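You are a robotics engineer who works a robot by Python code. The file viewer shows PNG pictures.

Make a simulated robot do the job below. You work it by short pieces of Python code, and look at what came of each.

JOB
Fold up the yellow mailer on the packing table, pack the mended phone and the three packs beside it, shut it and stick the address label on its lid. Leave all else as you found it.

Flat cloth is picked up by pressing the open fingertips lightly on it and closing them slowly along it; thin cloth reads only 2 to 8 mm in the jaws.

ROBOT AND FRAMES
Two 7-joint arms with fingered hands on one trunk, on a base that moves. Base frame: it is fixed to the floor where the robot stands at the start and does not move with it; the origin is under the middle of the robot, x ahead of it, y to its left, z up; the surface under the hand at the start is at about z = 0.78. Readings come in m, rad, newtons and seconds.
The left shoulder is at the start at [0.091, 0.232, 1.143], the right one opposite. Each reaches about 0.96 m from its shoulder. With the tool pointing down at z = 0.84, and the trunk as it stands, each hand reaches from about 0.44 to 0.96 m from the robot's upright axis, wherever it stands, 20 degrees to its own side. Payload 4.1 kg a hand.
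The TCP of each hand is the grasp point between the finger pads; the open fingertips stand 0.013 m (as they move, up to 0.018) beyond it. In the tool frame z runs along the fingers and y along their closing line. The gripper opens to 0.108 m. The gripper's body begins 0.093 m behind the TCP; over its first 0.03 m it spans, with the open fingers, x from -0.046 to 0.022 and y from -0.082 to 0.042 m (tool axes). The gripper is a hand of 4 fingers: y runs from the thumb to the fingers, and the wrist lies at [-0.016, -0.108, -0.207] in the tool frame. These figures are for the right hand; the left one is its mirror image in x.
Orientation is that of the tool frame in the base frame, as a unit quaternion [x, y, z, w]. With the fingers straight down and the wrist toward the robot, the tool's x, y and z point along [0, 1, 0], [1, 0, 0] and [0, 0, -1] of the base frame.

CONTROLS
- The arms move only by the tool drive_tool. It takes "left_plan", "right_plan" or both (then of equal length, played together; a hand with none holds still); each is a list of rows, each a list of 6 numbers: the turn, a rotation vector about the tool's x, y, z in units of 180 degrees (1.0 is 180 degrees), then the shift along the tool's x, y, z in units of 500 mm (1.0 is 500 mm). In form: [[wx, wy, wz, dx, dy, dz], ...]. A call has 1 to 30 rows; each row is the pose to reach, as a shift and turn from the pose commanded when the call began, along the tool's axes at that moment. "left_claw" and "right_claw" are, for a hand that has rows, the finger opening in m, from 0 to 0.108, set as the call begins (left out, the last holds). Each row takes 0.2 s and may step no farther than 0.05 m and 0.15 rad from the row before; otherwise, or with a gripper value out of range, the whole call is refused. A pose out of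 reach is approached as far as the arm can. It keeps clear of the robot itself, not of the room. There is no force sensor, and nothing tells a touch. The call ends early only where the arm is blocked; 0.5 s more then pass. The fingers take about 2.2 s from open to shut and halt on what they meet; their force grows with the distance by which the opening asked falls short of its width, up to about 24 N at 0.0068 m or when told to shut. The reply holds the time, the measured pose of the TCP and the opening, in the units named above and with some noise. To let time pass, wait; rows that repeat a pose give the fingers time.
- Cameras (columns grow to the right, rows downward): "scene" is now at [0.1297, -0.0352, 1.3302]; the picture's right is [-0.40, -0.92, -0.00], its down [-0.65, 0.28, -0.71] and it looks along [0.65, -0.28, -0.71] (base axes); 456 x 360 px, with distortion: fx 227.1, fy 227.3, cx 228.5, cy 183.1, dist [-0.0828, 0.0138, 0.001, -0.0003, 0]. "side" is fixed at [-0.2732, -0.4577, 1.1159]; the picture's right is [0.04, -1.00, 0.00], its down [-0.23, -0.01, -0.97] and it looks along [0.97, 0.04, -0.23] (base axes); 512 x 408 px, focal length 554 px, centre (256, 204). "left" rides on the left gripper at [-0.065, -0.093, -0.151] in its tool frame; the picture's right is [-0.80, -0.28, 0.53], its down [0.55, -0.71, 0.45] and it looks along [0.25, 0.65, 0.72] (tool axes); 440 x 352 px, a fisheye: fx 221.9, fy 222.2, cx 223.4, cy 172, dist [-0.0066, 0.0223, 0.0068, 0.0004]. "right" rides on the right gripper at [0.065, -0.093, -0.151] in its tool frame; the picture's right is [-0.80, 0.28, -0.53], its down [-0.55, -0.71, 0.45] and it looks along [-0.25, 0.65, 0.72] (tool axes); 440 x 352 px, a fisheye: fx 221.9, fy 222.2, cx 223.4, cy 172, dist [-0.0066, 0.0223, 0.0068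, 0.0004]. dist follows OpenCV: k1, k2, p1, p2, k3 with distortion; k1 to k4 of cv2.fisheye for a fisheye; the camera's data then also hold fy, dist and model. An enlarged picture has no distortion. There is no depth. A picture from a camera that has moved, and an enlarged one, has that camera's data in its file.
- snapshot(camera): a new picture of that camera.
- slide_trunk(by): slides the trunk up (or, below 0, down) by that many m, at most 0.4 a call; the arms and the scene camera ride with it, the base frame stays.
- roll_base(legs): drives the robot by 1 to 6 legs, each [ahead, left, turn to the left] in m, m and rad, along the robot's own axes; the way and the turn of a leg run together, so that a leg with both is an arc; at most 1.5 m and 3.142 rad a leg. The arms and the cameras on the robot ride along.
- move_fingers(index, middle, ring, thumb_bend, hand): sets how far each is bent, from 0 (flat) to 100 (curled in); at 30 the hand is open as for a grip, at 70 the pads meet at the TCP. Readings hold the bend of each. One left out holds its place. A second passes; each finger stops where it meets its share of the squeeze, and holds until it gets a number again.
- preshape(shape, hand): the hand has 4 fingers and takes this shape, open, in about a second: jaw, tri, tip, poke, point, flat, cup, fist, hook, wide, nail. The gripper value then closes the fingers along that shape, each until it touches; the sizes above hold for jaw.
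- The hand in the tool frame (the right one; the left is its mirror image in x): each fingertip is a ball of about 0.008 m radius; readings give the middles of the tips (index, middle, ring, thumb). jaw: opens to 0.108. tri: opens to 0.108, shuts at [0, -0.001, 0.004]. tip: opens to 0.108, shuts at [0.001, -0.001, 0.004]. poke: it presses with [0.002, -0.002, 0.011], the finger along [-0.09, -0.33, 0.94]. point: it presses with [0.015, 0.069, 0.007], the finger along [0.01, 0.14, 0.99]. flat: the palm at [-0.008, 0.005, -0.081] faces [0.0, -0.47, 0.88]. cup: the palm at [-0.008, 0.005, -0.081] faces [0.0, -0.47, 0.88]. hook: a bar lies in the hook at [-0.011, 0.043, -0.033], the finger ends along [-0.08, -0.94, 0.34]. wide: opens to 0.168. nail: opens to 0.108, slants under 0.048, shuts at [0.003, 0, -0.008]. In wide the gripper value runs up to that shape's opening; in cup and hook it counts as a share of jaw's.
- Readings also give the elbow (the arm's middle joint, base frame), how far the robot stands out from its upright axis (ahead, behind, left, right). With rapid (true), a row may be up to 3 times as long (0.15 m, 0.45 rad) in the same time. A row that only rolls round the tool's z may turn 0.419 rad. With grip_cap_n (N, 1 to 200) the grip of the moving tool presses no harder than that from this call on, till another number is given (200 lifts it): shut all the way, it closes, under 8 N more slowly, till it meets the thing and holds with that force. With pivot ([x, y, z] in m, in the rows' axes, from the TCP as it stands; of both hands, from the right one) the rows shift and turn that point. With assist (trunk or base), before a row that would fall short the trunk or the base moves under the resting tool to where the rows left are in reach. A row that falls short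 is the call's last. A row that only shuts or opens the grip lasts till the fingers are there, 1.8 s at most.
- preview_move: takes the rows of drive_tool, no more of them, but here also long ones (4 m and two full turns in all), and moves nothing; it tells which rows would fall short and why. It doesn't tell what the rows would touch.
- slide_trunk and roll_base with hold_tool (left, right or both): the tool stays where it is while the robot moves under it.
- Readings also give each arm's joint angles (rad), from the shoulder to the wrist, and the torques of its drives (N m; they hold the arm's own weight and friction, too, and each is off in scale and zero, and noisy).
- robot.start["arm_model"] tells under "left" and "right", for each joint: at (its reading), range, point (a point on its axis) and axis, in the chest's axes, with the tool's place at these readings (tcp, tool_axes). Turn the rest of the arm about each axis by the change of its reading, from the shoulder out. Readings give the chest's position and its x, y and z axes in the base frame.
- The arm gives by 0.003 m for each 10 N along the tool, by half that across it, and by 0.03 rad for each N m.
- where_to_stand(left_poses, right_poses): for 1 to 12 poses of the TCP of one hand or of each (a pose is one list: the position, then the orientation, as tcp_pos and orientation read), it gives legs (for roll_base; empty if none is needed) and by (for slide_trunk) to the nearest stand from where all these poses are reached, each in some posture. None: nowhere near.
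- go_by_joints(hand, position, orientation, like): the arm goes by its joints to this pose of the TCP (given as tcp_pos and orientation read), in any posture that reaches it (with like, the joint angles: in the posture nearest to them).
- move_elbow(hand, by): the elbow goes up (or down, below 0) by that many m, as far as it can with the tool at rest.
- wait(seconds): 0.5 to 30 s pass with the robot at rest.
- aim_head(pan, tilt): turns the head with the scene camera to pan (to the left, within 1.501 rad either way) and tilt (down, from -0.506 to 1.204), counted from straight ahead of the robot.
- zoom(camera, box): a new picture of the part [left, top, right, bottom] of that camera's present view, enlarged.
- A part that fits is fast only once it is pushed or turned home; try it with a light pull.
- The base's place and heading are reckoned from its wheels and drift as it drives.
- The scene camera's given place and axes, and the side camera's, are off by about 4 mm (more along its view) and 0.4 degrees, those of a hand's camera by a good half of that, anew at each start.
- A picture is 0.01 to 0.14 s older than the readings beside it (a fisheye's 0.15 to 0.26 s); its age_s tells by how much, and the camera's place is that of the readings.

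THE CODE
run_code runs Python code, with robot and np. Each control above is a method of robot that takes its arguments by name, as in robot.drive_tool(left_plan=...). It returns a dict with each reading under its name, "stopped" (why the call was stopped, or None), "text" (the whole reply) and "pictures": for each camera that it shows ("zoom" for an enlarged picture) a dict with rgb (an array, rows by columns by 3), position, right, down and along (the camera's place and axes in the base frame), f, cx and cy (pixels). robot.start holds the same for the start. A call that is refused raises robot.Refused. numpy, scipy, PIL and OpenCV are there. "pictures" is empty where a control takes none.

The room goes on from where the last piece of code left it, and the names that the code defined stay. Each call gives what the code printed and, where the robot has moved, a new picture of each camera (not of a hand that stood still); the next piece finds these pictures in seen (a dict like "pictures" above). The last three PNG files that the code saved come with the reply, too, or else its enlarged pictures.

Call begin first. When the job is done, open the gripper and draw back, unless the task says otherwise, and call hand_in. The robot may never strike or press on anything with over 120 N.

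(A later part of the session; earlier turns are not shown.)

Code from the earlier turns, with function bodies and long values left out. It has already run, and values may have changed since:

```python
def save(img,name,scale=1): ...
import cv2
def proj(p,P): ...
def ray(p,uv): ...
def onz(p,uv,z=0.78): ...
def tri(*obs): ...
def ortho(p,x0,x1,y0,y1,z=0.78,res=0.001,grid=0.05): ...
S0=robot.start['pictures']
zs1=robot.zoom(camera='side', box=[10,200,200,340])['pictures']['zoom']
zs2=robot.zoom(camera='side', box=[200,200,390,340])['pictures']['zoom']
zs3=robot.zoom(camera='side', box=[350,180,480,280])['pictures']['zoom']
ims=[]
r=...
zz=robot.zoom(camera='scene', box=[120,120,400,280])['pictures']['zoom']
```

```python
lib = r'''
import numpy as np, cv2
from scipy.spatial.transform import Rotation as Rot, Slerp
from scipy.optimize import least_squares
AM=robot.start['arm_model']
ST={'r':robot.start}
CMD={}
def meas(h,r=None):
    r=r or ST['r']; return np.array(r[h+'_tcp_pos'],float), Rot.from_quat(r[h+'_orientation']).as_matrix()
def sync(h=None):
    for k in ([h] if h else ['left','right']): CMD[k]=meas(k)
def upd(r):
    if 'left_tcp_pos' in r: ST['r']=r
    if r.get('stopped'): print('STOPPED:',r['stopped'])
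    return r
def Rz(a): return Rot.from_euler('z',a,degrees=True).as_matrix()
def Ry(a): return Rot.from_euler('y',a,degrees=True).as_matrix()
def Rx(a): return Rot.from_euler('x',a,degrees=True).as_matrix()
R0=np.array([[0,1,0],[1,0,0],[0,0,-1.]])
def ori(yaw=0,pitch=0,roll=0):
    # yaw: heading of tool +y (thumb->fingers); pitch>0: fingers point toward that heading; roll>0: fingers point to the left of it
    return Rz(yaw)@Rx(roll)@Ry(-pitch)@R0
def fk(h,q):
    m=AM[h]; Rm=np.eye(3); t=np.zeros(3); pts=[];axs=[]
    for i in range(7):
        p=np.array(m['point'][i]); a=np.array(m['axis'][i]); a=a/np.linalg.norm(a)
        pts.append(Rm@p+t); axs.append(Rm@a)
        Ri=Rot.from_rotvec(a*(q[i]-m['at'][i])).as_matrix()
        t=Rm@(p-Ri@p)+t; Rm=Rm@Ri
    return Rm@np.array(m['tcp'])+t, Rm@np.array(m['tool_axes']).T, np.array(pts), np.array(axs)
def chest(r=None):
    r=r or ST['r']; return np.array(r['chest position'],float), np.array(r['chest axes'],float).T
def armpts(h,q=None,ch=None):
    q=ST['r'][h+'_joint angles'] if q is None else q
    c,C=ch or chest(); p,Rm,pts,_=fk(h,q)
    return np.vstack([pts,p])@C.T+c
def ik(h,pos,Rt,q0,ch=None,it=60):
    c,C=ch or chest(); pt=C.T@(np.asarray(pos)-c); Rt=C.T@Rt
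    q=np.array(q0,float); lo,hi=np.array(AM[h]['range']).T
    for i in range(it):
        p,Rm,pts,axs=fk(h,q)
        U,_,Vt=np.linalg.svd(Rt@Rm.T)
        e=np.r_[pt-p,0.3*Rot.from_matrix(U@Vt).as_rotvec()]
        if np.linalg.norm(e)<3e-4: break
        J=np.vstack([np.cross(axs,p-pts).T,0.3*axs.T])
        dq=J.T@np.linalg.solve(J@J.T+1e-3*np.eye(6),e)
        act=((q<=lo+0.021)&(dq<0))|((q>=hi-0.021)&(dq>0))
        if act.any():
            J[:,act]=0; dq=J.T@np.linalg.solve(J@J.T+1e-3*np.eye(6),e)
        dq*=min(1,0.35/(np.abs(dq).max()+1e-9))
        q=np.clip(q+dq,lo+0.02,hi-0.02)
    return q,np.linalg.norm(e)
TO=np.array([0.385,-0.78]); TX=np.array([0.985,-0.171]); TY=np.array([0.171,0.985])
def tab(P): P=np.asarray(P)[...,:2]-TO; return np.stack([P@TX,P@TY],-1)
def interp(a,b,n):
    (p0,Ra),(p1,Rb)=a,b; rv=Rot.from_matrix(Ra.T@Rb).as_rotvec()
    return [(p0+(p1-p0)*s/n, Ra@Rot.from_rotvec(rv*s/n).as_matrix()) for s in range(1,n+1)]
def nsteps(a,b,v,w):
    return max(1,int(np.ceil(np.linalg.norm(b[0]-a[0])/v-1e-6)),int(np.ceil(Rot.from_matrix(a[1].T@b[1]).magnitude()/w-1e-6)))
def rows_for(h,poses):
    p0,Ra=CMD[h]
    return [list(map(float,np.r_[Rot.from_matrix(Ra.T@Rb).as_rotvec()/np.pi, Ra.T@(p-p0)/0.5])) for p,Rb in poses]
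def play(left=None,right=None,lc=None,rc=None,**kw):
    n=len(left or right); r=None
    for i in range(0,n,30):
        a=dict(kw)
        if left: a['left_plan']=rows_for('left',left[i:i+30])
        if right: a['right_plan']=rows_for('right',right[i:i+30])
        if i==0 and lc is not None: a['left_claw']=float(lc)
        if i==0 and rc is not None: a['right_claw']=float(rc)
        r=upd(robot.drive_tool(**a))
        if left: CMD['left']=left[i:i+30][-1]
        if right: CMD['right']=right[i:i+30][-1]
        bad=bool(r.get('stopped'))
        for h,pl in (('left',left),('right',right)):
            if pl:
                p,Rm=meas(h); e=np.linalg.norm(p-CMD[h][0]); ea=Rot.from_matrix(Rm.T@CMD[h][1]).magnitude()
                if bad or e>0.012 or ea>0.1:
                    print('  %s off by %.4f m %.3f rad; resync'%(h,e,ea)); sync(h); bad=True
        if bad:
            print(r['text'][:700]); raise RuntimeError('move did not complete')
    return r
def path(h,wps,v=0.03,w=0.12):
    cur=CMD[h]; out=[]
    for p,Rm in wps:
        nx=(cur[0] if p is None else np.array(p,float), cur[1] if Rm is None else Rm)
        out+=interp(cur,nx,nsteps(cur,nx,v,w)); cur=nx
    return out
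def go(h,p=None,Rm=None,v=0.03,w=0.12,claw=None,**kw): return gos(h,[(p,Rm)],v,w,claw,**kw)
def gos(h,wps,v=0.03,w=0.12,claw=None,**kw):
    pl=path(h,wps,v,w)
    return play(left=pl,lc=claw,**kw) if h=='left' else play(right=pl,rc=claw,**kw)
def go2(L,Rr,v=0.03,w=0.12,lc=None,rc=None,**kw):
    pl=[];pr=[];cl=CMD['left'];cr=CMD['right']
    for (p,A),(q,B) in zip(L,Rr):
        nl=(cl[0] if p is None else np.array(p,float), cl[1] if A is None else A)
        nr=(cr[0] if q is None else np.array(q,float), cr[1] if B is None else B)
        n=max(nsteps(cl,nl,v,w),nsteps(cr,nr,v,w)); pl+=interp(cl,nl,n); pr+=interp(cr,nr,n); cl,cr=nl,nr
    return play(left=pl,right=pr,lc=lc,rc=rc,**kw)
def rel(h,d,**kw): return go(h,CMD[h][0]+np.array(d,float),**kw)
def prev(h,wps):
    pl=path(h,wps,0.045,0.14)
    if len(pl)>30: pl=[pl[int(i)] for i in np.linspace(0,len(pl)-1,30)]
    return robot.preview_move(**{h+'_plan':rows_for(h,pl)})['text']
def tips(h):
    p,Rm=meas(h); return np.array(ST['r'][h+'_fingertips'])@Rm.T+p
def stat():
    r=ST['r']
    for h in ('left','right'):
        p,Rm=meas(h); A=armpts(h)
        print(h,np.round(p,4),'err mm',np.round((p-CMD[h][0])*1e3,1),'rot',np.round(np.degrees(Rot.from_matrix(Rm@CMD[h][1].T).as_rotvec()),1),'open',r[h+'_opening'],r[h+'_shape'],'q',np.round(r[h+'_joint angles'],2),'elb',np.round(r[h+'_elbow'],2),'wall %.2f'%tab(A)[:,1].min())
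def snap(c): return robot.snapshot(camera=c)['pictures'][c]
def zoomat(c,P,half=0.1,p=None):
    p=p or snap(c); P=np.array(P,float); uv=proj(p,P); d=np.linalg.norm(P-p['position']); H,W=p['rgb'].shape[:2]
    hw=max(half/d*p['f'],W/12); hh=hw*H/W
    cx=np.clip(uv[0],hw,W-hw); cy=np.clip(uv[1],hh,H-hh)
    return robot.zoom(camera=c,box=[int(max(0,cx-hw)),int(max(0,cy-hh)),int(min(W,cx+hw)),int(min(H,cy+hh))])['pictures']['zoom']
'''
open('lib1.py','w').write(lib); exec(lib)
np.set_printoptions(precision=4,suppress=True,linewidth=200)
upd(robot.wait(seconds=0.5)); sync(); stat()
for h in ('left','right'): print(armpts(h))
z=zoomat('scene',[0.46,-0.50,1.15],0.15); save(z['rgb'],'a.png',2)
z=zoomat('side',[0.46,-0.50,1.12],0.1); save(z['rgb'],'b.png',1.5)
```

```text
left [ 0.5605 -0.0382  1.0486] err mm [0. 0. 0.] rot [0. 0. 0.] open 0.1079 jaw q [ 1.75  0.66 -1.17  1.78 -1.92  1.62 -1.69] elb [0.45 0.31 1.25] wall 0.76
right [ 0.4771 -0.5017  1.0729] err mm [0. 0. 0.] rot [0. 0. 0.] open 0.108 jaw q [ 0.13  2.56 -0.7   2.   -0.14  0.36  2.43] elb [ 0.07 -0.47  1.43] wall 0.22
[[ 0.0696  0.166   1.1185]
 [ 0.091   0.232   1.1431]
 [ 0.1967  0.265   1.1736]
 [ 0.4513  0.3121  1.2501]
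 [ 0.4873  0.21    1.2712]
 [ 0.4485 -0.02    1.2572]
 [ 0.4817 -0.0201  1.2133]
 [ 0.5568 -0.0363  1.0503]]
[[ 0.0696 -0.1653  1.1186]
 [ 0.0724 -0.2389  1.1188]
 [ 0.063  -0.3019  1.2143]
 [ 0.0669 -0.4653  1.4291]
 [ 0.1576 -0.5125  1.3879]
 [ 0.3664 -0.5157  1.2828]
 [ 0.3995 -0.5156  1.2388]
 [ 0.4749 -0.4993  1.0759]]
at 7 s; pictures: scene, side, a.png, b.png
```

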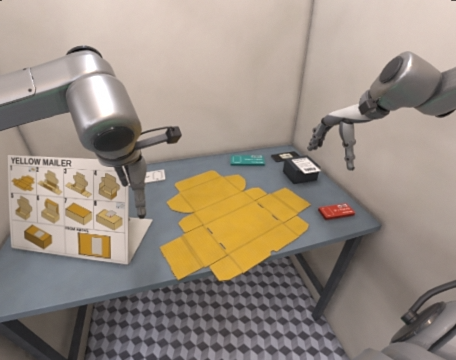

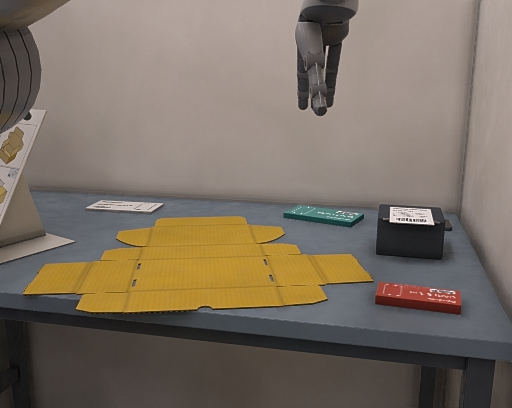

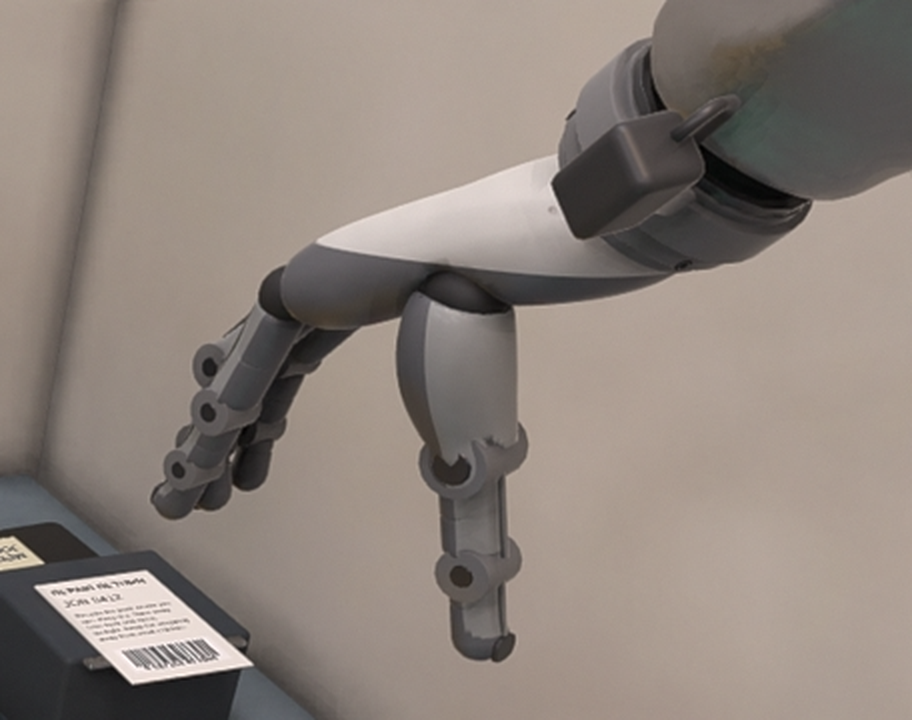

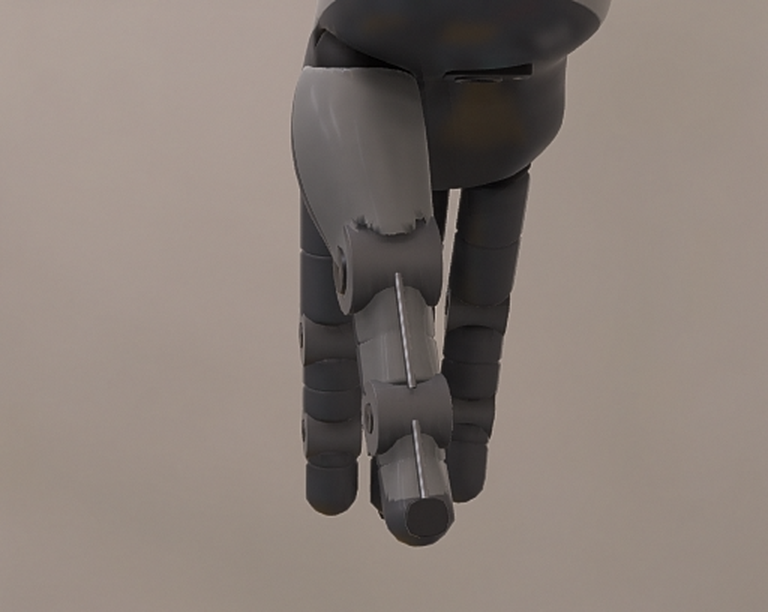

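```python
upd(robot.slide_trunk(by=0.15)); sync(); stat()
rng=np.random.default_rng(0)
def iks(h,pos,Rt,n=30,ch=None):
    lo,hi=np.array(AM[h]['range']).T; out=[]
    for i in range(n):
        q,e=ik(h,pos,Rt,lo+(hi-lo)*(0.15+0.7*rng.random(7)),ch)
        if e<1e-3:
            A=armpts(h,q,ch); out.append((float(np.minimum(q-lo,hi-q).min()),q,A))
    out.sort(key=lambda t:-t[0]); return out
for h,p,Rm in [('right',[0.5,-0.35,1.0],ori(90)),('right',[0.6,-0.4,0.8],ori(0)),('left',[0.6,-0.28,0.8],ori(-45)),('left',[0.6,-0.28,0.8],ori(-90))]:
    print(h,p)
    for m,q,A in iks(h,p,Rm)[:6]: print('  %.2f'%m,np.round(q,2),np.round(A[3],2),'wall %.2f'%tab(A)[:,1].min())
print(prev('right',[([0.5,-0.35,1.0],ori(90))]))
```

```text
left [ 0.5617 -0.0385  1.1965] err mm [0. 0. 0.] rot [0. 0. 0.] open 0.1079 jaw q [ 1.75  0.66 -1.17  1.77 -1.92  1.63 -1.69] elb [0.45 0.31 1.4 ] wall 0.76
right [ 0.4798 -0.5019  1.2232] err mm [0. 0. 0.] rot [0. 0. 0.] open 0.108 jaw q [ 0.13  2.57 -0.7   2.   -0.13  0.37  2.42] elb [ 0.07 -0.46  1.58] wall 0.23
right [0.5, -0.35, 1.0]
  0.82 [ 0.99  1.52 -1.34  1.69 -0.8   1.01  1.6 ] [ 0.23 -0.59  1.3 ] wall 0.16
  0.76 [ 0.58  1.37 -0.71  1.64 -1.07  1.24  1.78] [ 0.21 -0.59  1.22] wall 0.15
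  0.72 [ 0.54  1.34 -0.62  1.64 -1.11  1.29  1.8 ] [ 0.21 -0.59  1.2 ] wall 0.15
  0.71 [ 0.53  1.32 -0.6   1.64 -1.13  1.3   1.81] [ 0.21 -0.59  1.2 ] wall 0.16
  0.50 [ 0.45  1.31 -0.37  2.01  1.92 -1.33 -0.93] [ 0.2  -0.59  1.19] wall 0.15
  0.50 [ 0.68  1.47 -0.73  2.01  2.06 -1.12 -1.02] [ 0.21 -0.6   1.26] wall 0.15
right [0.6, -0.4, 0.8]
  0.76 [ 0.94  1.27 -1.78  1.75  0.13 -0.52  1.78] [ 0.28 -0.57  1.22] wall 0.19
  0.74 [ 0.82  1.27 -1.6   1.77  0.22 -0.57  1.62] [ 0.26 -0.57  1.2 ] wall 0.19
  0.74 [ 0.77  1.27 -1.54  1.77  0.24 -0.58  1.56] [ 0.26 -0.57  1.2 ] wall 0.18
  0.73 [ 0.71  1.26 -1.45  1.78  0.28 -0.61  1.49] [ 0.25 -0.57  1.18] wall 0.18
  0.73 [ 0.15  0.67 -0.28  1.79  0.43 -1.11  0.45] [ 0.16 -0.47  0.97] wall 0.27
  0.72 [ 0.6   1.23 -1.28  1.79  0.34 -0.66  1.35] [ 0.23 -0.57  1.16] wall 0.18
left [0.6, -0.28, 0.8]
  0.33 [ 1.25 -0.08 -1.71  1.05  0.72 -0.68  1.09] [0.42 0.11 1.13] wall 0.53
  0.29 [ 1.26 -0.11 -1.43  0.69 -2.09  0.65 -2.69] [0.42 0.09 1.13] wall 0.53
  0.27 [ 1.39 -0.13 -1.73  0.67 -1.81  0.52 -2.61] [0.42 0.08 1.17] wall 0.53
  0.26 [ 1.01 -0.14 -1.31  1.    0.51 -0.87  0.74] [0.38 0.1  1.06] wall 0.53
  0.23 [ 1.51 -0.17 -2.07  0.66 -1.43  0.38 -2.6 ] [0.42 0.06 1.2 ] wall 0.53
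  0.20 [ 0.92 -0.2  -1.14  0.98  0.41 -0.92  0.6 ] [0.35 0.09 1.04] wall 0.53
left [0.6, -0.28, 0.8]
  0.22 [ 1.3  -0.18 -1.47  0.68  1.79 -0.69 -0.68] [0.41 0.06 1.14] wall 0.53
  0.22 [ 1.31 -0.18 -1.5   0.67  1.83 -0.68 -0.69] [0.41 0.06 1.15] wall 0.53
  0.21 [ 1.34 -0.19 -1.56  0.66  1.9  -0.66 -0.71] [0.41 0.06 1.15] wall 0.53
  0.19 [ 1.17 -0.21 -1.15  0.68  1.4  -0.84 -0.67] [0.39 0.07 1.11] wall 0.53
  0.18 [ 1.16 -0.22 -1.13  0.67  1.38 -0.85 -0.68] [0.39 0.07 1.11] wall 0.53
  0.12 [ 1.31 -0.28 -2.35  0.21  0.02  0.75  1.74] [0.38 0.05 1.12] wall 0.53
every row is in reach
right fingertips at the last pose, as now bent (base frame): [[0.489, -0.288, 0.998], [0.508, -0.287, 0.998], [0.526, -0.287, 1.002], [0.505, -0.41, 1.0]]
at 9 s; pictures: scene, right, left, side
```

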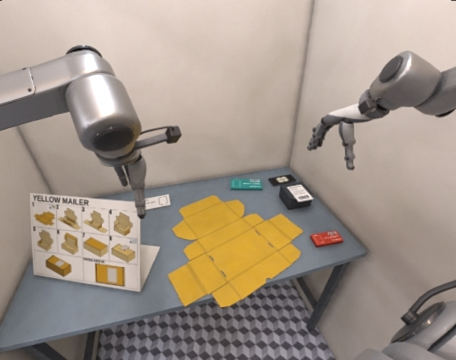

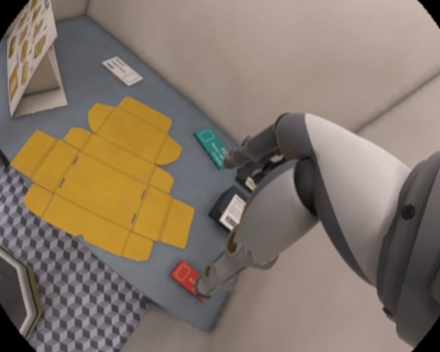

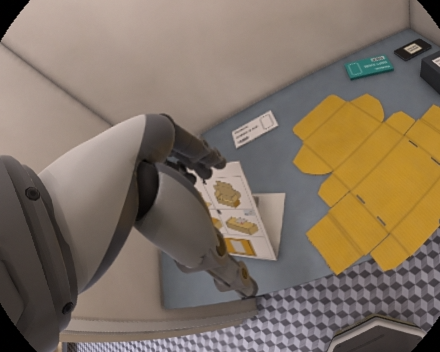

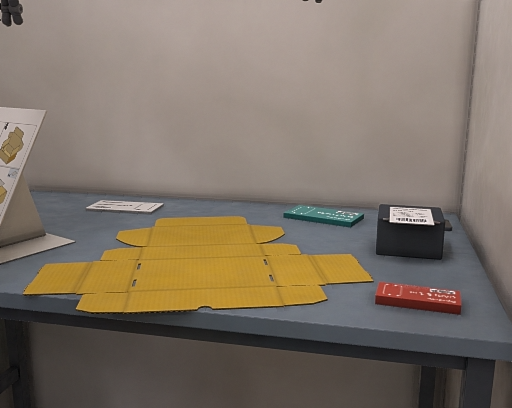

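```python
go('right',[0.5,-0.38,1.1],ori(30)); stat()
if tab(armpts('right'))[:,1].min()>0.16:
    go('right',[0.5,-0.33,1.0],ori(60)); stat()
if tab(armpts('right'))[:,1].min()>0.15:
    go('right',[0.5,-0.30,0.97],ori(90)); stat()
```

```text
left [ 0.5616 -0.0395  1.1981] err mm [-0.1 -1.   1.6] rot [0. 0. 0.] open 0.1079 jaw q [ 1.75  0.66 -1.17  1.78 -1.92  1.63 -1.68] elb [0.45 0.31 1.4 ] wall 0.76
right [ 0.4979 -0.3766  1.1015] err mm [-2.1  3.4  1.5] rot [ 0.2  0.  -0. ] open 0.108 jaw q [-0.35  2.3  -0.18  2.09 -0.28  0.22  2.15] elb [ 0.14 -0.54  1.5 ] wall 0.20
left [ 0.5619 -0.0394  1.1978] err mm [ 0.2 -0.9  1.3] rot [0. 0. 0.] open 0.1079 jaw q [ 1.75  0.66 -1.17  1.78 -1.92  1.63 -1.68] elb [0.45 0.31 1.4 ] wall 0.76
right [ 0.4987 -0.3287  1.0011] err mm [-1.3  1.3  1.1] rot [-0.1  0.3 -0. ] open 0.108 jaw q [-1.15  2.31  0.48  1.96 -0.06  0.32  1.45] elb [ 0.22 -0.55  1.43] wall 0.20
left [ 0.5615 -0.0395  1.1981] err mm [-0.2 -1.   1.6] rot [0. 0. 0.] open 0.1079 jaw q [ 1.75  0.66 -1.17  1.78 -1.92  1.63 -1.68] elb [0.45 0.31 1.4 ] wall 0.76
right [ 0.4985 -0.3017  0.9756] err mm [-1.5 -1.7  5.6] rot [-0.  -0.2 -2.9] open 0.108 jaw q [-1.16  2.55  0.38  1.87  0.23  0.58  0.87] elb [ 0.29 -0.49  1.44] wall 0.27
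at 15 s; pictures: scene, right, side
```

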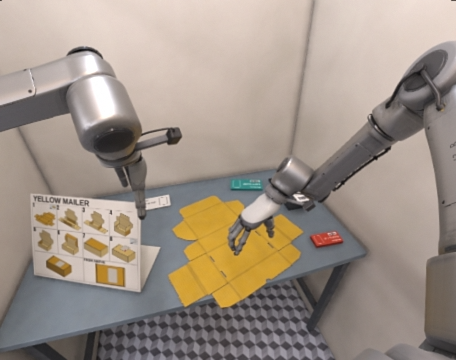

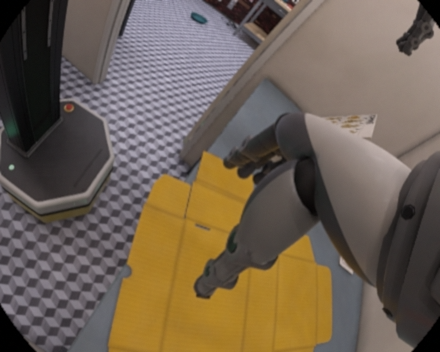

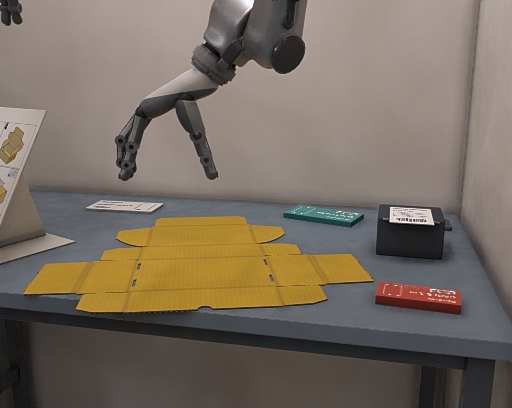

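```python
def jcheck(h,q1,n=20):
    q0=np.array(ST['r'][h+'_joint angles']); w=[];zs=[]
    for s in np.linspace(0,1,n):
        A=armpts(h,q0+(q1-q0)*s); w.append(tab(A)[:,1].min()); zs.append(A[-1])
    zs=np.array(zs); return min(w),zs.min(0),zs.max(0)
def gj(h,p,Rm,like=None):
    kw={} if like is None else {'like':[float(x) for x in like]}
    r=upd(robot.go_by_joints(hand=h,position=[float(x) for x in p],orientation=[float(x) for x in Rot.from_matrix(Rm).as_quat()],**kw)); sync(h)
    if np.linalg.norm(CMD[h][0]-p)<0.004: CMD[h]=(np.array(p,float),Rm)
    return r
sync()
for m,q,A in iks('right',[0.5,-0.30,0.97],ori(90),40)[:10]: print('  %.2f'%m,np.round(q,2),np.round(A[3],2),jcheck('right',q))
```

```text
0.81 [ 0.67  1.32 -0.89  1.7  -1.11  1.1   1.85] [ 0.24 -0.59  1.22] (np.float64(0.10981603612356246), array([ 0.4518, -0.4654,  0.97  ]), array([ 0.5   , -0.3   ,  1.0811]))
  0.80 [ 0.57  1.25 -0.69  1.69 -1.21  1.2   1.9 ] [ 0.23 -0.58  1.18] (np.float64(0.1078200353416844), array([ 0.4465, -0.4575,  0.97  ]), array([ 0.5   , -0.3   ,  1.0836]))
  0.80 [ 0.76  1.36 -1.02  1.71 -1.04  1.04  1.81] [ 0.24 -0.59  1.24] (np.float64(0.11076933722999956), array([ 0.4547, -0.4714,  0.97  ]), array([ 0.5003, -0.3   ,  1.0801]))
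  0.77 [ 1.02  1.43 -1.42  1.74 -0.86  0.88  1.69] [ 0.25 -0.58  1.29] (np.float64(0.11171372213703988), array([ 0.4599, -0.4897,  0.97  ]), array([ 0.502 , -0.3   ,  1.0784]))
  0.77 [ 1.05  1.44 -1.46  1.74 -0.84  0.87  1.68] [ 0.26 -0.58  1.29] (np.float64(0.11172143035123297), array([ 0.4601, -0.4915,  0.97  ]), array([ 0.5022, -0.3   ,  1.0783]))
  0.58 [ 1.42  1.44 -1.99  1.79 -0.58  0.71  1.46] [ 0.28 -0.57  1.35] (np.float64(0.10947983201977964), array([ 0.4617, -0.5147,  0.9689]), array([ 0.5039, -0.3   ,  1.0774]))
  0.56 [ 1.43  1.43 -2.    1.79 -0.57  0.71  1.46] [ 0.28 -0.57  1.35] (np.float64(0.10945998824336624), array([ 0.4617, -0.5151,  0.9688]), array([ 0.5039, -0.3   ,  1.0773]))
  0.44 [ 0.37  0.99 -0.21  2.08  1.66 -1.53 -0.79] [ 0.21 -0.55  1.09] (np.float64(0.1017287804092174), array([ 0.4936, -0.6239,  0.9598]), array([ 0.6075, -0.3   ,  1.1238]))
  0.43 [ 0.43  1.15 -0.38  2.08  1.75 -1.34 -0.81] [ 0.22 -0.57  1.14] (np.float64(0.10509667261149999), array([ 0.4936, -0.6095,  0.9633]), array([ 0.6048, -0.3   ,  1.1193]))
  0.43 [ 0.46  1.19 -0.43  2.08  1.77 -1.29 -0.82] [ 0.22 -0.58  1.15] (np.float64(0.10594336354831836), array([ 0.4936, -0.6068,  0.964 ]), array([ 0.604 , -0.3   ,  1.1187]))
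at 15 s; pictures: none, as the robot has not moved
```

```python
upd(robot.aim_head(pan=-0.9,tilt=0.8)); p=snap('scene')
save(ortho(p,0.0,1.3,-1.1,-0.3,z=0.0,res=0.002,grid=0.1),'a.png')
upd(robot.aim_head(pan=-0.9,tilt=0.2)); p=snap('scene'); im=p['rgb'].copy()
for P in armpts('right')[2:]:
    u=proj(p,P); cv2.circle(im,(int(u[0]),int(u[1])),int(0.06/np.linalg.norm(P-p['position'])*227),(255,0,0),1)
save(im,'b.png',1.5)
upd(robot.aim_head(pan=-0.45,tilt=0.9))
```

```text
at 19 s; pictures: scene, side, a.png, b.png
```

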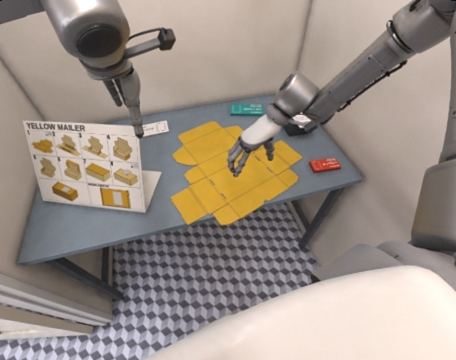

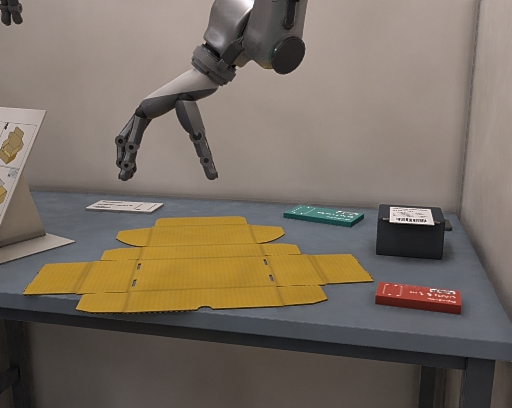

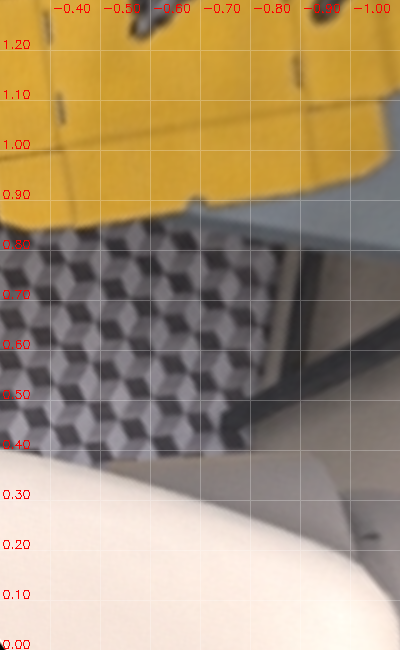

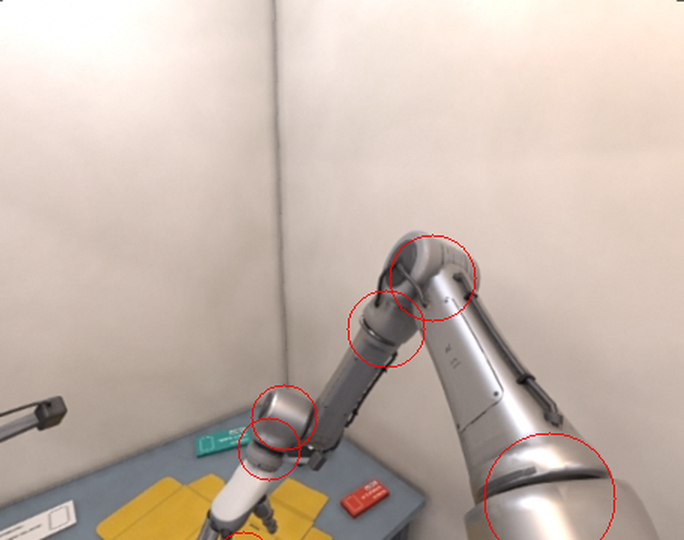

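```python
gj('right',np.array([0.5,-0.30,0.97]),ori(90),like=[0.57,1.25,-0.69,1.69,-1.21,1.2,1.9]); stat()
def profile(label):
    p,Rm=meas('right')
    z=robot.zoom(camera='side',box=[90,50,260,185])['pictures']['zoom']
    res=0.0004
    ys=np.arange(0.13,-0.10,-res); zs=np.arange(-0.14,0.03,res)
    Z,Y=np.meshgrid(zs,ys,indexing='ij')
    P=np.stack([np.zeros_like(Y),Y,Z],-1)@Rm.T+p
    uv=proj(z,P).astype(np.float32); im=cv2.remap(np.ascontiguousarray(z['rgb']),uv[...,0],uv[...,1],cv2.INTER_CUBIC)
    im=np.clip(im*1.5,0,255).astype(np.uint8); ov=im.copy()
    for g in np.arange(-0.14,0.14,0.02):
        c=int((0.13-g)/res); cv2.line(ov,(c,0),(c,1000),(0,255,0) if abs(g)<1e-6 else (255,255,255),1)
        r_=int((g+0.14)/res); cv2.line(ov,(0,r_),(1000,r_),(0,255,0) if abs(g)<1e-6 else (255,255,255),1)
    im=cv2.addWeighted(im,0.7,ov,0.3,0)
    for t in ST['r']['right_fingertips']: cv2.circle(im,(int((0.13-t[1])/res),int((t[2]+0.14)/res)),20,(255,0,0),1)
    cv2.putText(im,label,(5,20),0,0.7,(255,0,0),2); print(label,ST['r']['right_fingertips'],ST['r']['right_bend'],ST['r']['right_opening'])
    return im
def claw(h,c,n=1,**kw):
    pl=[CMD[h]]*n
    return play(left=pl,lc=c,**kw) if h=='left' else play(right=pl,rc=c,**kw)
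def shape(h,s): return upd(robot.preshape(shape=s,hand=h))
PR={}
PR['jaw']=profile('jaw open'); claw('right',0.05,3); PR['jaw50']=profile('jaw 50'); claw('right',0.0,3); PR['jaw0']=profile('jaw shut')
shape('right','nail'); claw('right',0.048,3); PR['n48']=profile('nail 48'); claw('right',0.02,3); PR['n20']=profile('nail 20'); claw('right',0.0,3); PR['n0']=profile('nail 0')
for s in ['poke','point','flat','hook','wide','cup']:
    shape('right',s); PR[s]=profile(s)
V=list(PR.values())
save(np.vstack([np.hstack(V[0:2]),np.hstack(V[2:4])]),'a.png');save(np.vstack([np.hstack(V[4:6]),np.hstack(V[6:8])]),'b.png');save(np.vstack([np.hstack(V[8:10]),np.hstack(V[10:12])]),'c.png')
```

```text
left [ 0.5618 -0.0397  1.1981] err mm [ 0.3 -0.2  0. ] rot [0. 0. 0.] open 0.1079 jaw q [ 1.75  0.66 -1.17  1.78 -1.92  1.63 -1.68] elb [0.45 0.31 1.4 ] wall 0.76
right [ 0.5005 -0.3004  0.9691] err mm [ 0.5 -0.4 -0.9] rot [ 0.1  0.2 -0.1] open 0.108 jaw q [ 0.58  1.27 -0.71  1.71 -1.19  1.19  1.91] elb [ 0.23 -0.58  1.19] wall 0.17
jaw open [[0.0089, 0.0613, 0.0043], [-0.0098, 0.0625, 0.0045], [-0.028, 0.062, 0.0005], [-0.0072, -0.0612, 0.0018]] [30.0, 30.0, 30.0, 30.0] 0.108
jaw 50 [[0.0088, 0.0319, 0.0044], [-0.0104, 0.0328, 0.0046], [-0.0268, 0.0338, 0.0005], [-0.0039, -0.0332, 0.0035]] [52.0, 51.0, 51.0, 51.0] 0.0503
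jaw shut [[0.0085, 0.0053, 0.0056], [-0.0111, -0.0013, 0.0005], [-0.0272, 0.0039, -0.0005], [0.0025, -0.0013, 0.0009]] [70.0, 73.0, 71.0, 73.0] 0.0
nail 48 [[-0.0002, 0.0316, -0.0079], [-0.0095, -0.0041, -0.0504], [-0.0264, -0.0085, -0.0583], [-0.0013, -0.032, -0.0088]] [58.0, 93.0, 95.0, 30.0] 0.048
nail 20 [[0.0029, 0.0171, -0.0078], [-0.0095, -0.0041, -0.0504], [-0.0267, -0.0074, -0.0597], [0.001, -0.0185, -0.0092]] [71.0, 93.0, 95.0, 30.0] 0.0199
nail 0 [[0.0029, 0.0042, -0.0083], [-0.0092, -0.0038, -0.0574], [-0.0272, -0.0085, -0.0659], [0.0036, -0.0063, -0.0101]] [75.0, 97.0, 99.0, 26.0] 0.0001
poke [[0.0024, 0.0057, 0.0041], [-0.0094, -0.0044, -0.0493], [-0.0269, -0.0073, -0.0567], [0.0076, 0.0014, -0.0416]] [68.0, 92.0, 93.0, 100.0] 0.0001
point [[0.0149, 0.0679, -0.0001], [-0.0111, -0.006, -0.0588], [-0.0269, -0.0123, -0.0621], [0.0115, 0.0357, -0.0296]] [27.0, 98.0, 96.0, 95.0] 0.0001
flat [[0.0119, 0.1007, -0.0225], [-0.0122, 0.1126, -0.0179], [-0.0353, 0.0964, -0.017], [0.0144, 0.0519, -0.0278]] [3.0, 2.0, 7.0, 31.0] 0.1037
hook [[0.0094, 0.0526, -0.0138], [-0.0112, 0.0439, -0.0089], [-0.0307, 0.0387, -0.0138], [0.0124, 0.0464, -0.0231]] [41.0, 47.0, 52.0, 77.0] 0.0401
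wide [[0.0087, 0.0891, -0.0179], [-0.0107, 0.0902, -0.0181], [-0.0278, 0.0892, -0.0217], [-0.0097, -0.0726, -0.0041]] [14.0, 15.0, 12.0, 0.0] 0.1491
cup [[0.0207, 0.104, -0.0281], [-0.0105, 0.1186, -0.0252], [-0.0395, 0.1081, -0.0301], [0.0094, 0.0334, -0.0113]] [0.0, 0.0, 0.0, 31.0] 0.0527
at 41 s; pictures: scene, right, side, a.png, b.png, c.png
```

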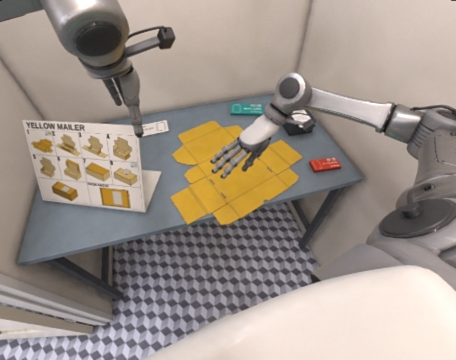

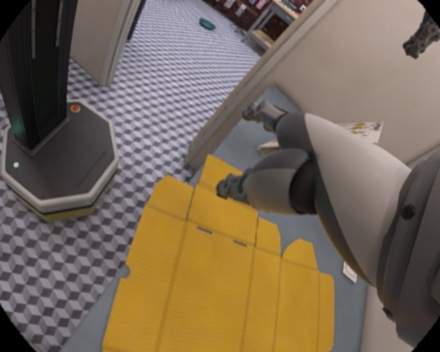

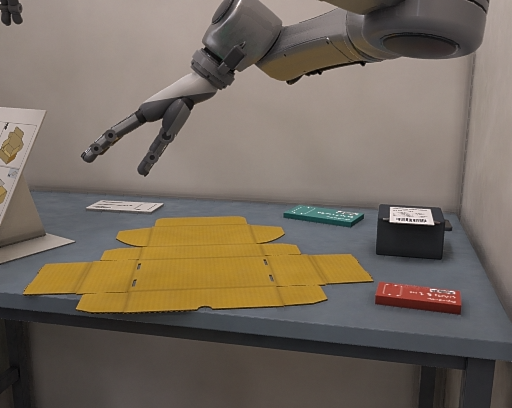

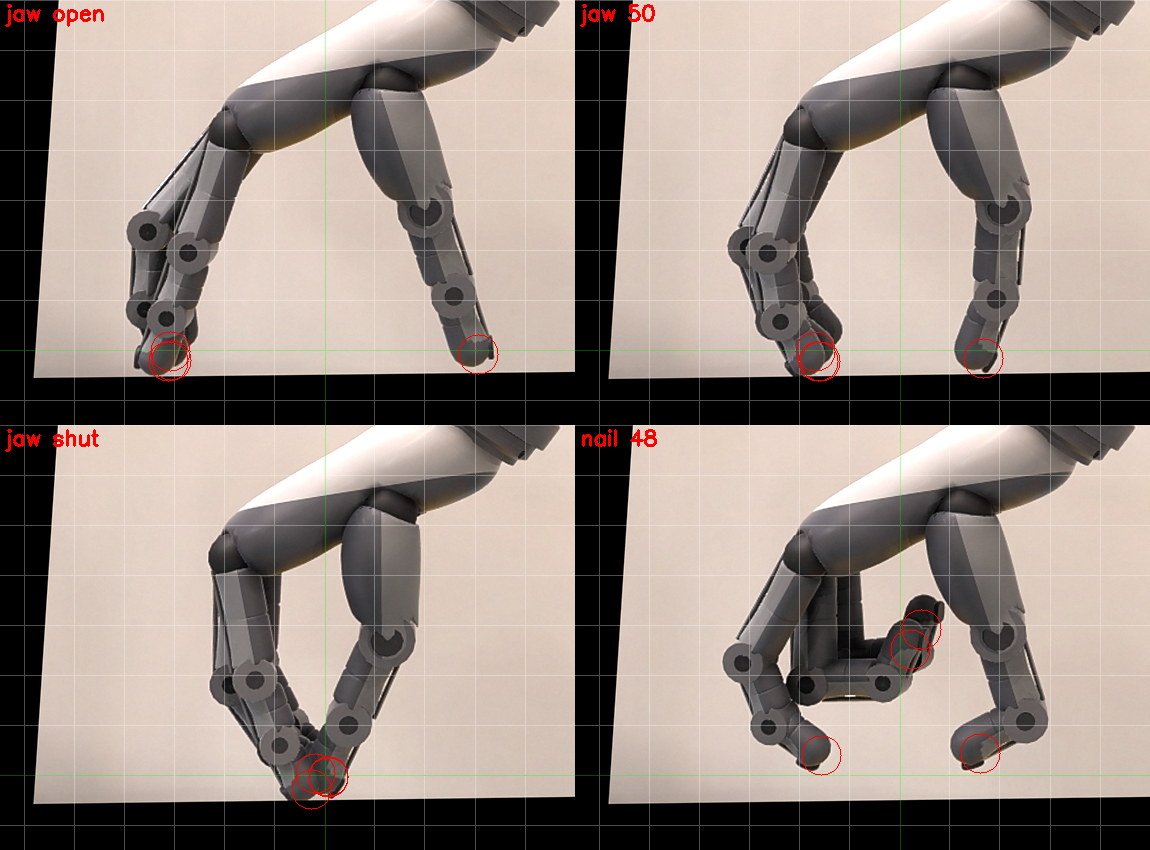

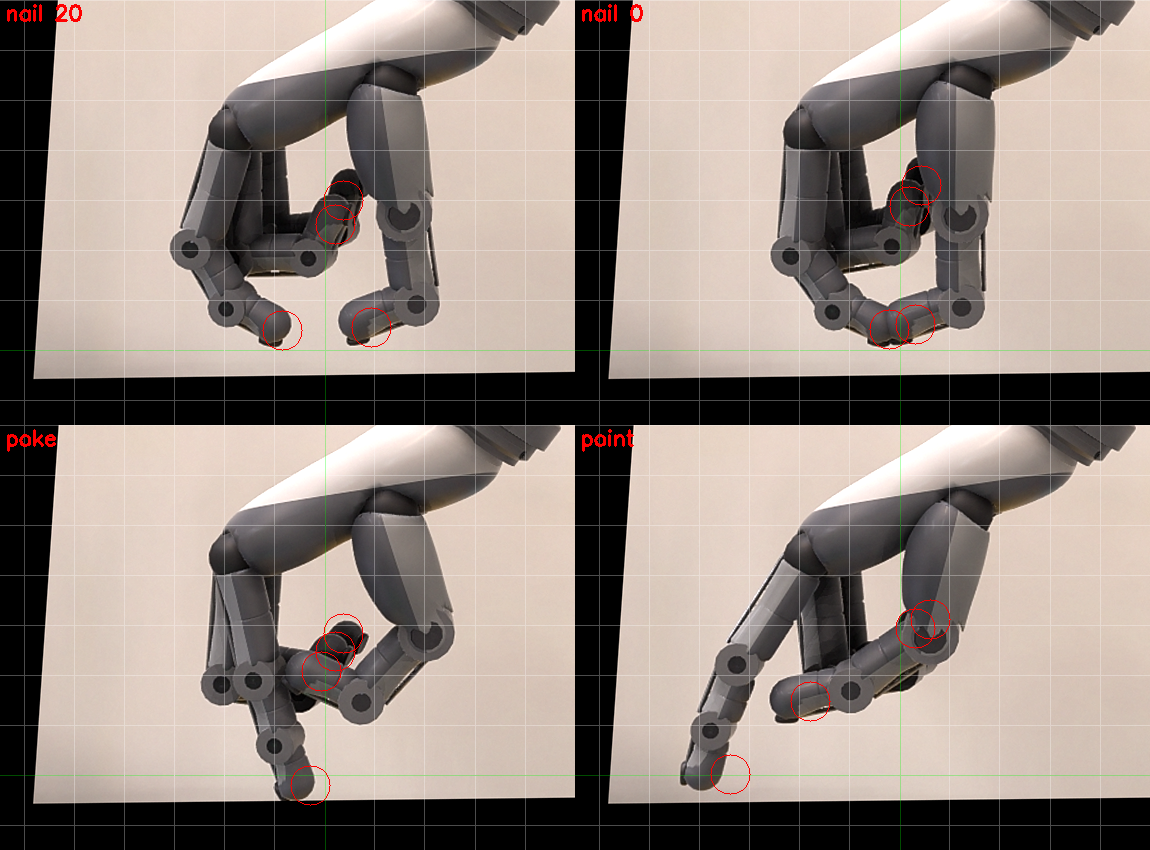

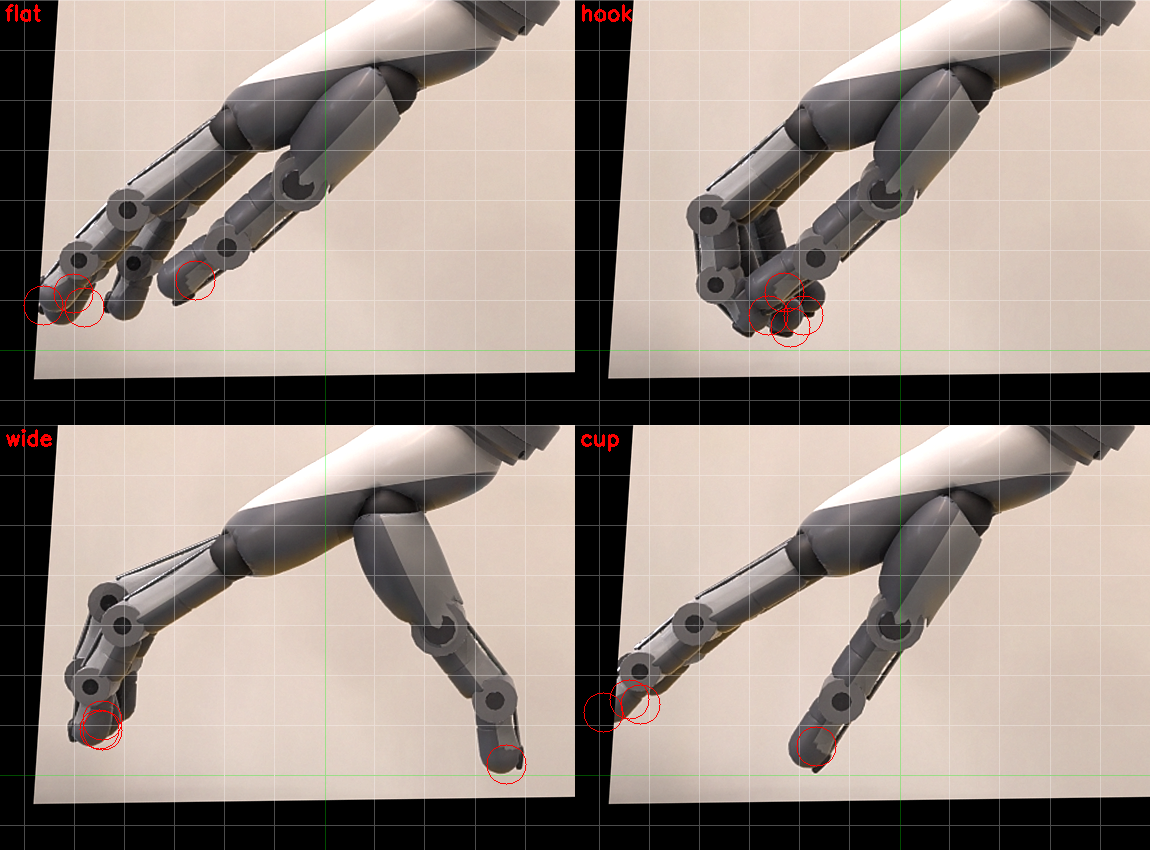

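```python
shape('right','jaw'); upd(robot.wait(seconds=1))
ps=snap('scene'); pd=snap('side')
zb=robot.zoom(camera='scene',box=[10,105,170,231])['pictures']['zoom']; save(zb['rgb'],'a.png',2)
zc=robot.zoom(camera='side',box=[0,95,210,280])['pictures']['zoom']; save(zc['rgb'],'b.png',1.5)
for m,q,A in iks('left',[0.55,-0.1,1.0],ori(-45),40)[:10]: print('  %.2f'%m,np.round(q,2),np.round(A[3],2))
```

```text
0.67 [ 1.45  0.57 -1.35  1.73 -2.08  0.99 -2.33] [0.47 0.31 1.27]
  0.49 [ 0.91  0.32 -0.96  2.02  0.61 -1.52  0.71] [0.4  0.28 1.06]
  0.48 [ 1.19  0.49 -1.03  1.74 -2.21  1.23 -2.52] [0.45 0.32 1.17]
  0.48 [ 1.06  0.44 -1.13  2.03  0.69 -1.37  0.88] [0.43 0.31 1.12]
  0.47 [ 1.75  0.58 -1.93  2.04  0.68 -0.72  1.57] [0.47 0.29 1.37]
  0.47 [ 1.69  0.59 -1.86  2.04  0.7  -0.77  1.5 ] [0.47 0.3  1.35]
  0.47 [ 1.68  0.59 -1.84  2.05  0.71 -0.79  1.48] [0.47 0.3  1.34]
  0.47 [ 1.22  0.53 -1.32  2.05  0.74 -1.21  1.05] [0.45 0.33 1.18]
  0.46 [ 1.3   0.56 -1.41  2.05  0.75 -1.13  1.12] [0.46 0.33 1.21]
  0.46 [ 1.57  0.6  -1.71  2.05  0.74 -0.89  1.37] [0.47 0.31 1.31]
at 43 s; pictures: scene, right, side, a.png, b.png
```

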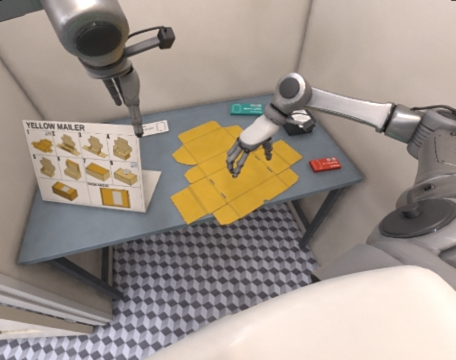

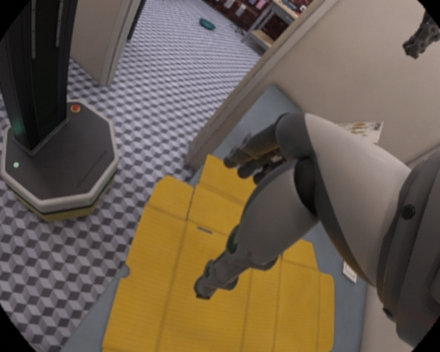

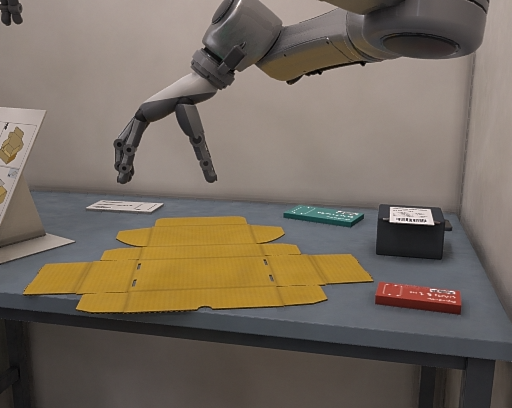

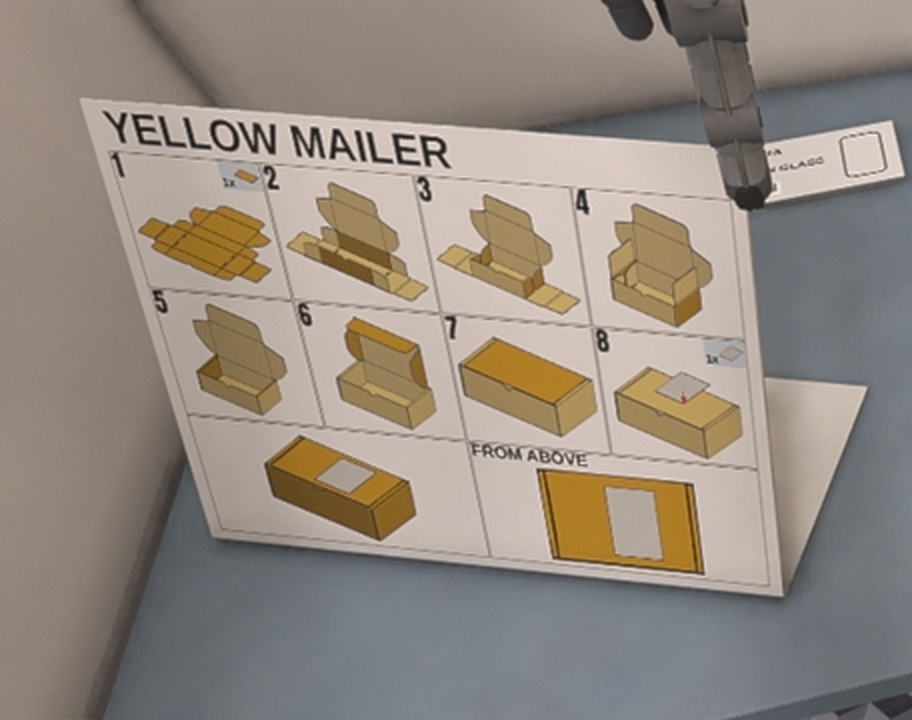

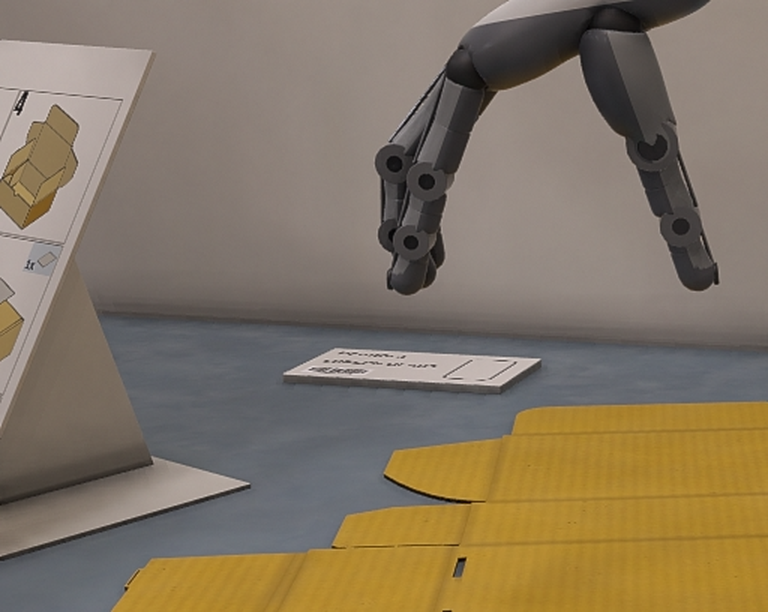

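```python
BTR,e=tri((zb,(738/2,148/2)),(zc,(153/1.5,51/1.5)));print(BTR,e)
BBR=onz(zb,(783/2,597/2));BBL=onz(zb,(214/2,538/2));BFR=onz(zb,(867/2,387/2));print(BBR,BBL,BFR)
print(tri((zb,(867/2,387/2)),(zc,(250/1.5,483/1.5))))
print(tri((zs2,(0,0)),(zc,(250/1.5,483/1.5))) if 0 else '')
go('left',[0.53,-0.05,1.03],ori(-45)); stat()
```

```text
[ 0.7394 -0.028   1.0493] [0.0005, 0.0005]
[0.6224 0.0508 0.78  ] [0.8478 0.4052 0.78  ] [ 0.7848 -0.0529  0.78  ]
(array([ 0.7747, -0.0512,  0.7889]), [0.0018, 0.0018])

left [ 0.5325 -0.0477  1.0327] err mm [2.5 2.3 2.7] rot [-0.3 -0.4  0. ] open 0.1079 jaw q [ 1.43  0.73 -1.29  1.91 -2.05  1.04 -2.33] elb [0.45 0.37 1.29] wall 0.75
right [ 0.5005 -0.3003  0.9693] err mm [ 0.5 -0.3 -0.7] rot [ 0.2  0.2 -0.1] open 0.107 jaw q [ 0.58  1.27 -0.71  1.71 -1.19  1.19  1.91] elb [ 0.23 -0.58  1.19] wall 0.17
at 45 s; pictures: scene, left, side
```

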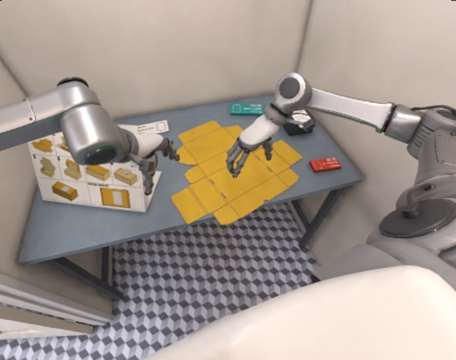

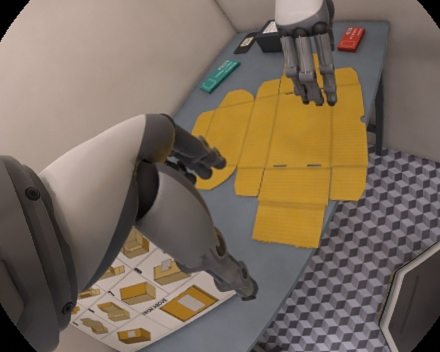

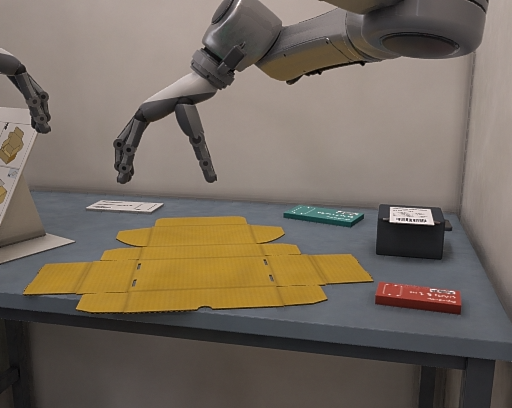

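```python
go('right',[0.62,-0.42,0.98],ori(40)); stat()
go('left',[0.55,-0.12,1.0],ori(-45)); stat()
for i in range(2):
    if tab(armpts('right'))[:,1].min()<0.13: break
    r=upd(robot.roll_base(legs=[[0.02,0.0,-0.18]],hold_tool='both')); sync(); stat(); print(r['robot x, y, heading'])
upd(robot.aim_head(pan=-0.12,tilt=0.9))
```

```text
left [ 0.5326 -0.0478  1.0322] err mm [2.6 2.2 2.2] rot [-0.  -0.3  0.2] open 0.1079 jaw q [ 1.43  0.73 -1.29  1.91 -2.05  1.04 -2.33] elb [0.45 0.37 1.29] wall 0.75
right [ 0.62   -0.42    0.9806] err mm [0.  0.  0.6] rot [0.4 0.3 0. ] open 0.107 jaw q [ 0.62  1.34 -0.72  1.44 -1.3   0.89  2.46] elb [ 0.22 -0.59  1.22] wall 0.16
left [ 0.5497 -0.1176  1.0018] err mm [-0.3  2.4  1.8] rot [-0.  -0.3  0.2] open 0.1075 jaw q [ 1.44  0.53 -1.32  1.72 -2.1   1.02 -2.32] elb [0.47 0.3  1.26] wall 0.68
right [ 0.6197 -0.4197  0.9808] err mm [-0.3  0.3  0.8] rot [ 0.1 -0.   0.3] open 0.107 jaw q [ 0.62  1.34 -0.72  1.44 -1.3   0.88  2.46] elb [ 0.22 -0.59  1.22] wall 0.16
left [ 0.5492 -0.1202  1.0015] err mm [0. 0. 0.] rot [0. 0. 0.] open 0.1075 jaw q [ 1.39  0.75 -1.31  1.95 -2.18  1.1  -2.13] elb [0.53 0.29 1.27] wall 0.68
right [ 0.6163 -0.4249  0.9796] err mm [0. 0. 0.] rot [0. 0. 0.] open 0.107 jaw q [ 0.83  1.13 -0.82  1.39 -1.42  0.97  2.51] elb [ 0.22 -0.59  1.19] wall 0.16
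[0.0195, -0.0004, -0.185]
left [ 0.5493 -0.1206  1.0017] err mm [0. 0. 0.] rot [0. 0. 0.] open 0.1075 jaw q [ 1.32  0.98 -1.3   2.16 -2.23  1.17 -1.97] elb [0.58 0.28 1.28] wall 0.68
right [ 0.616  -0.4249  0.9815] err mm [0. 0. 0.] rot [0. 0. 0.] open 0.107 jaw q [ 0.99  0.91 -0.91  1.31 -1.48  1.02  2.5 ] elb [ 0.22 -0.58  1.18] wall 0.17
[0.0415, -0.0029, -0.37]
at 55 s; pictures: scene, right, left, side
```

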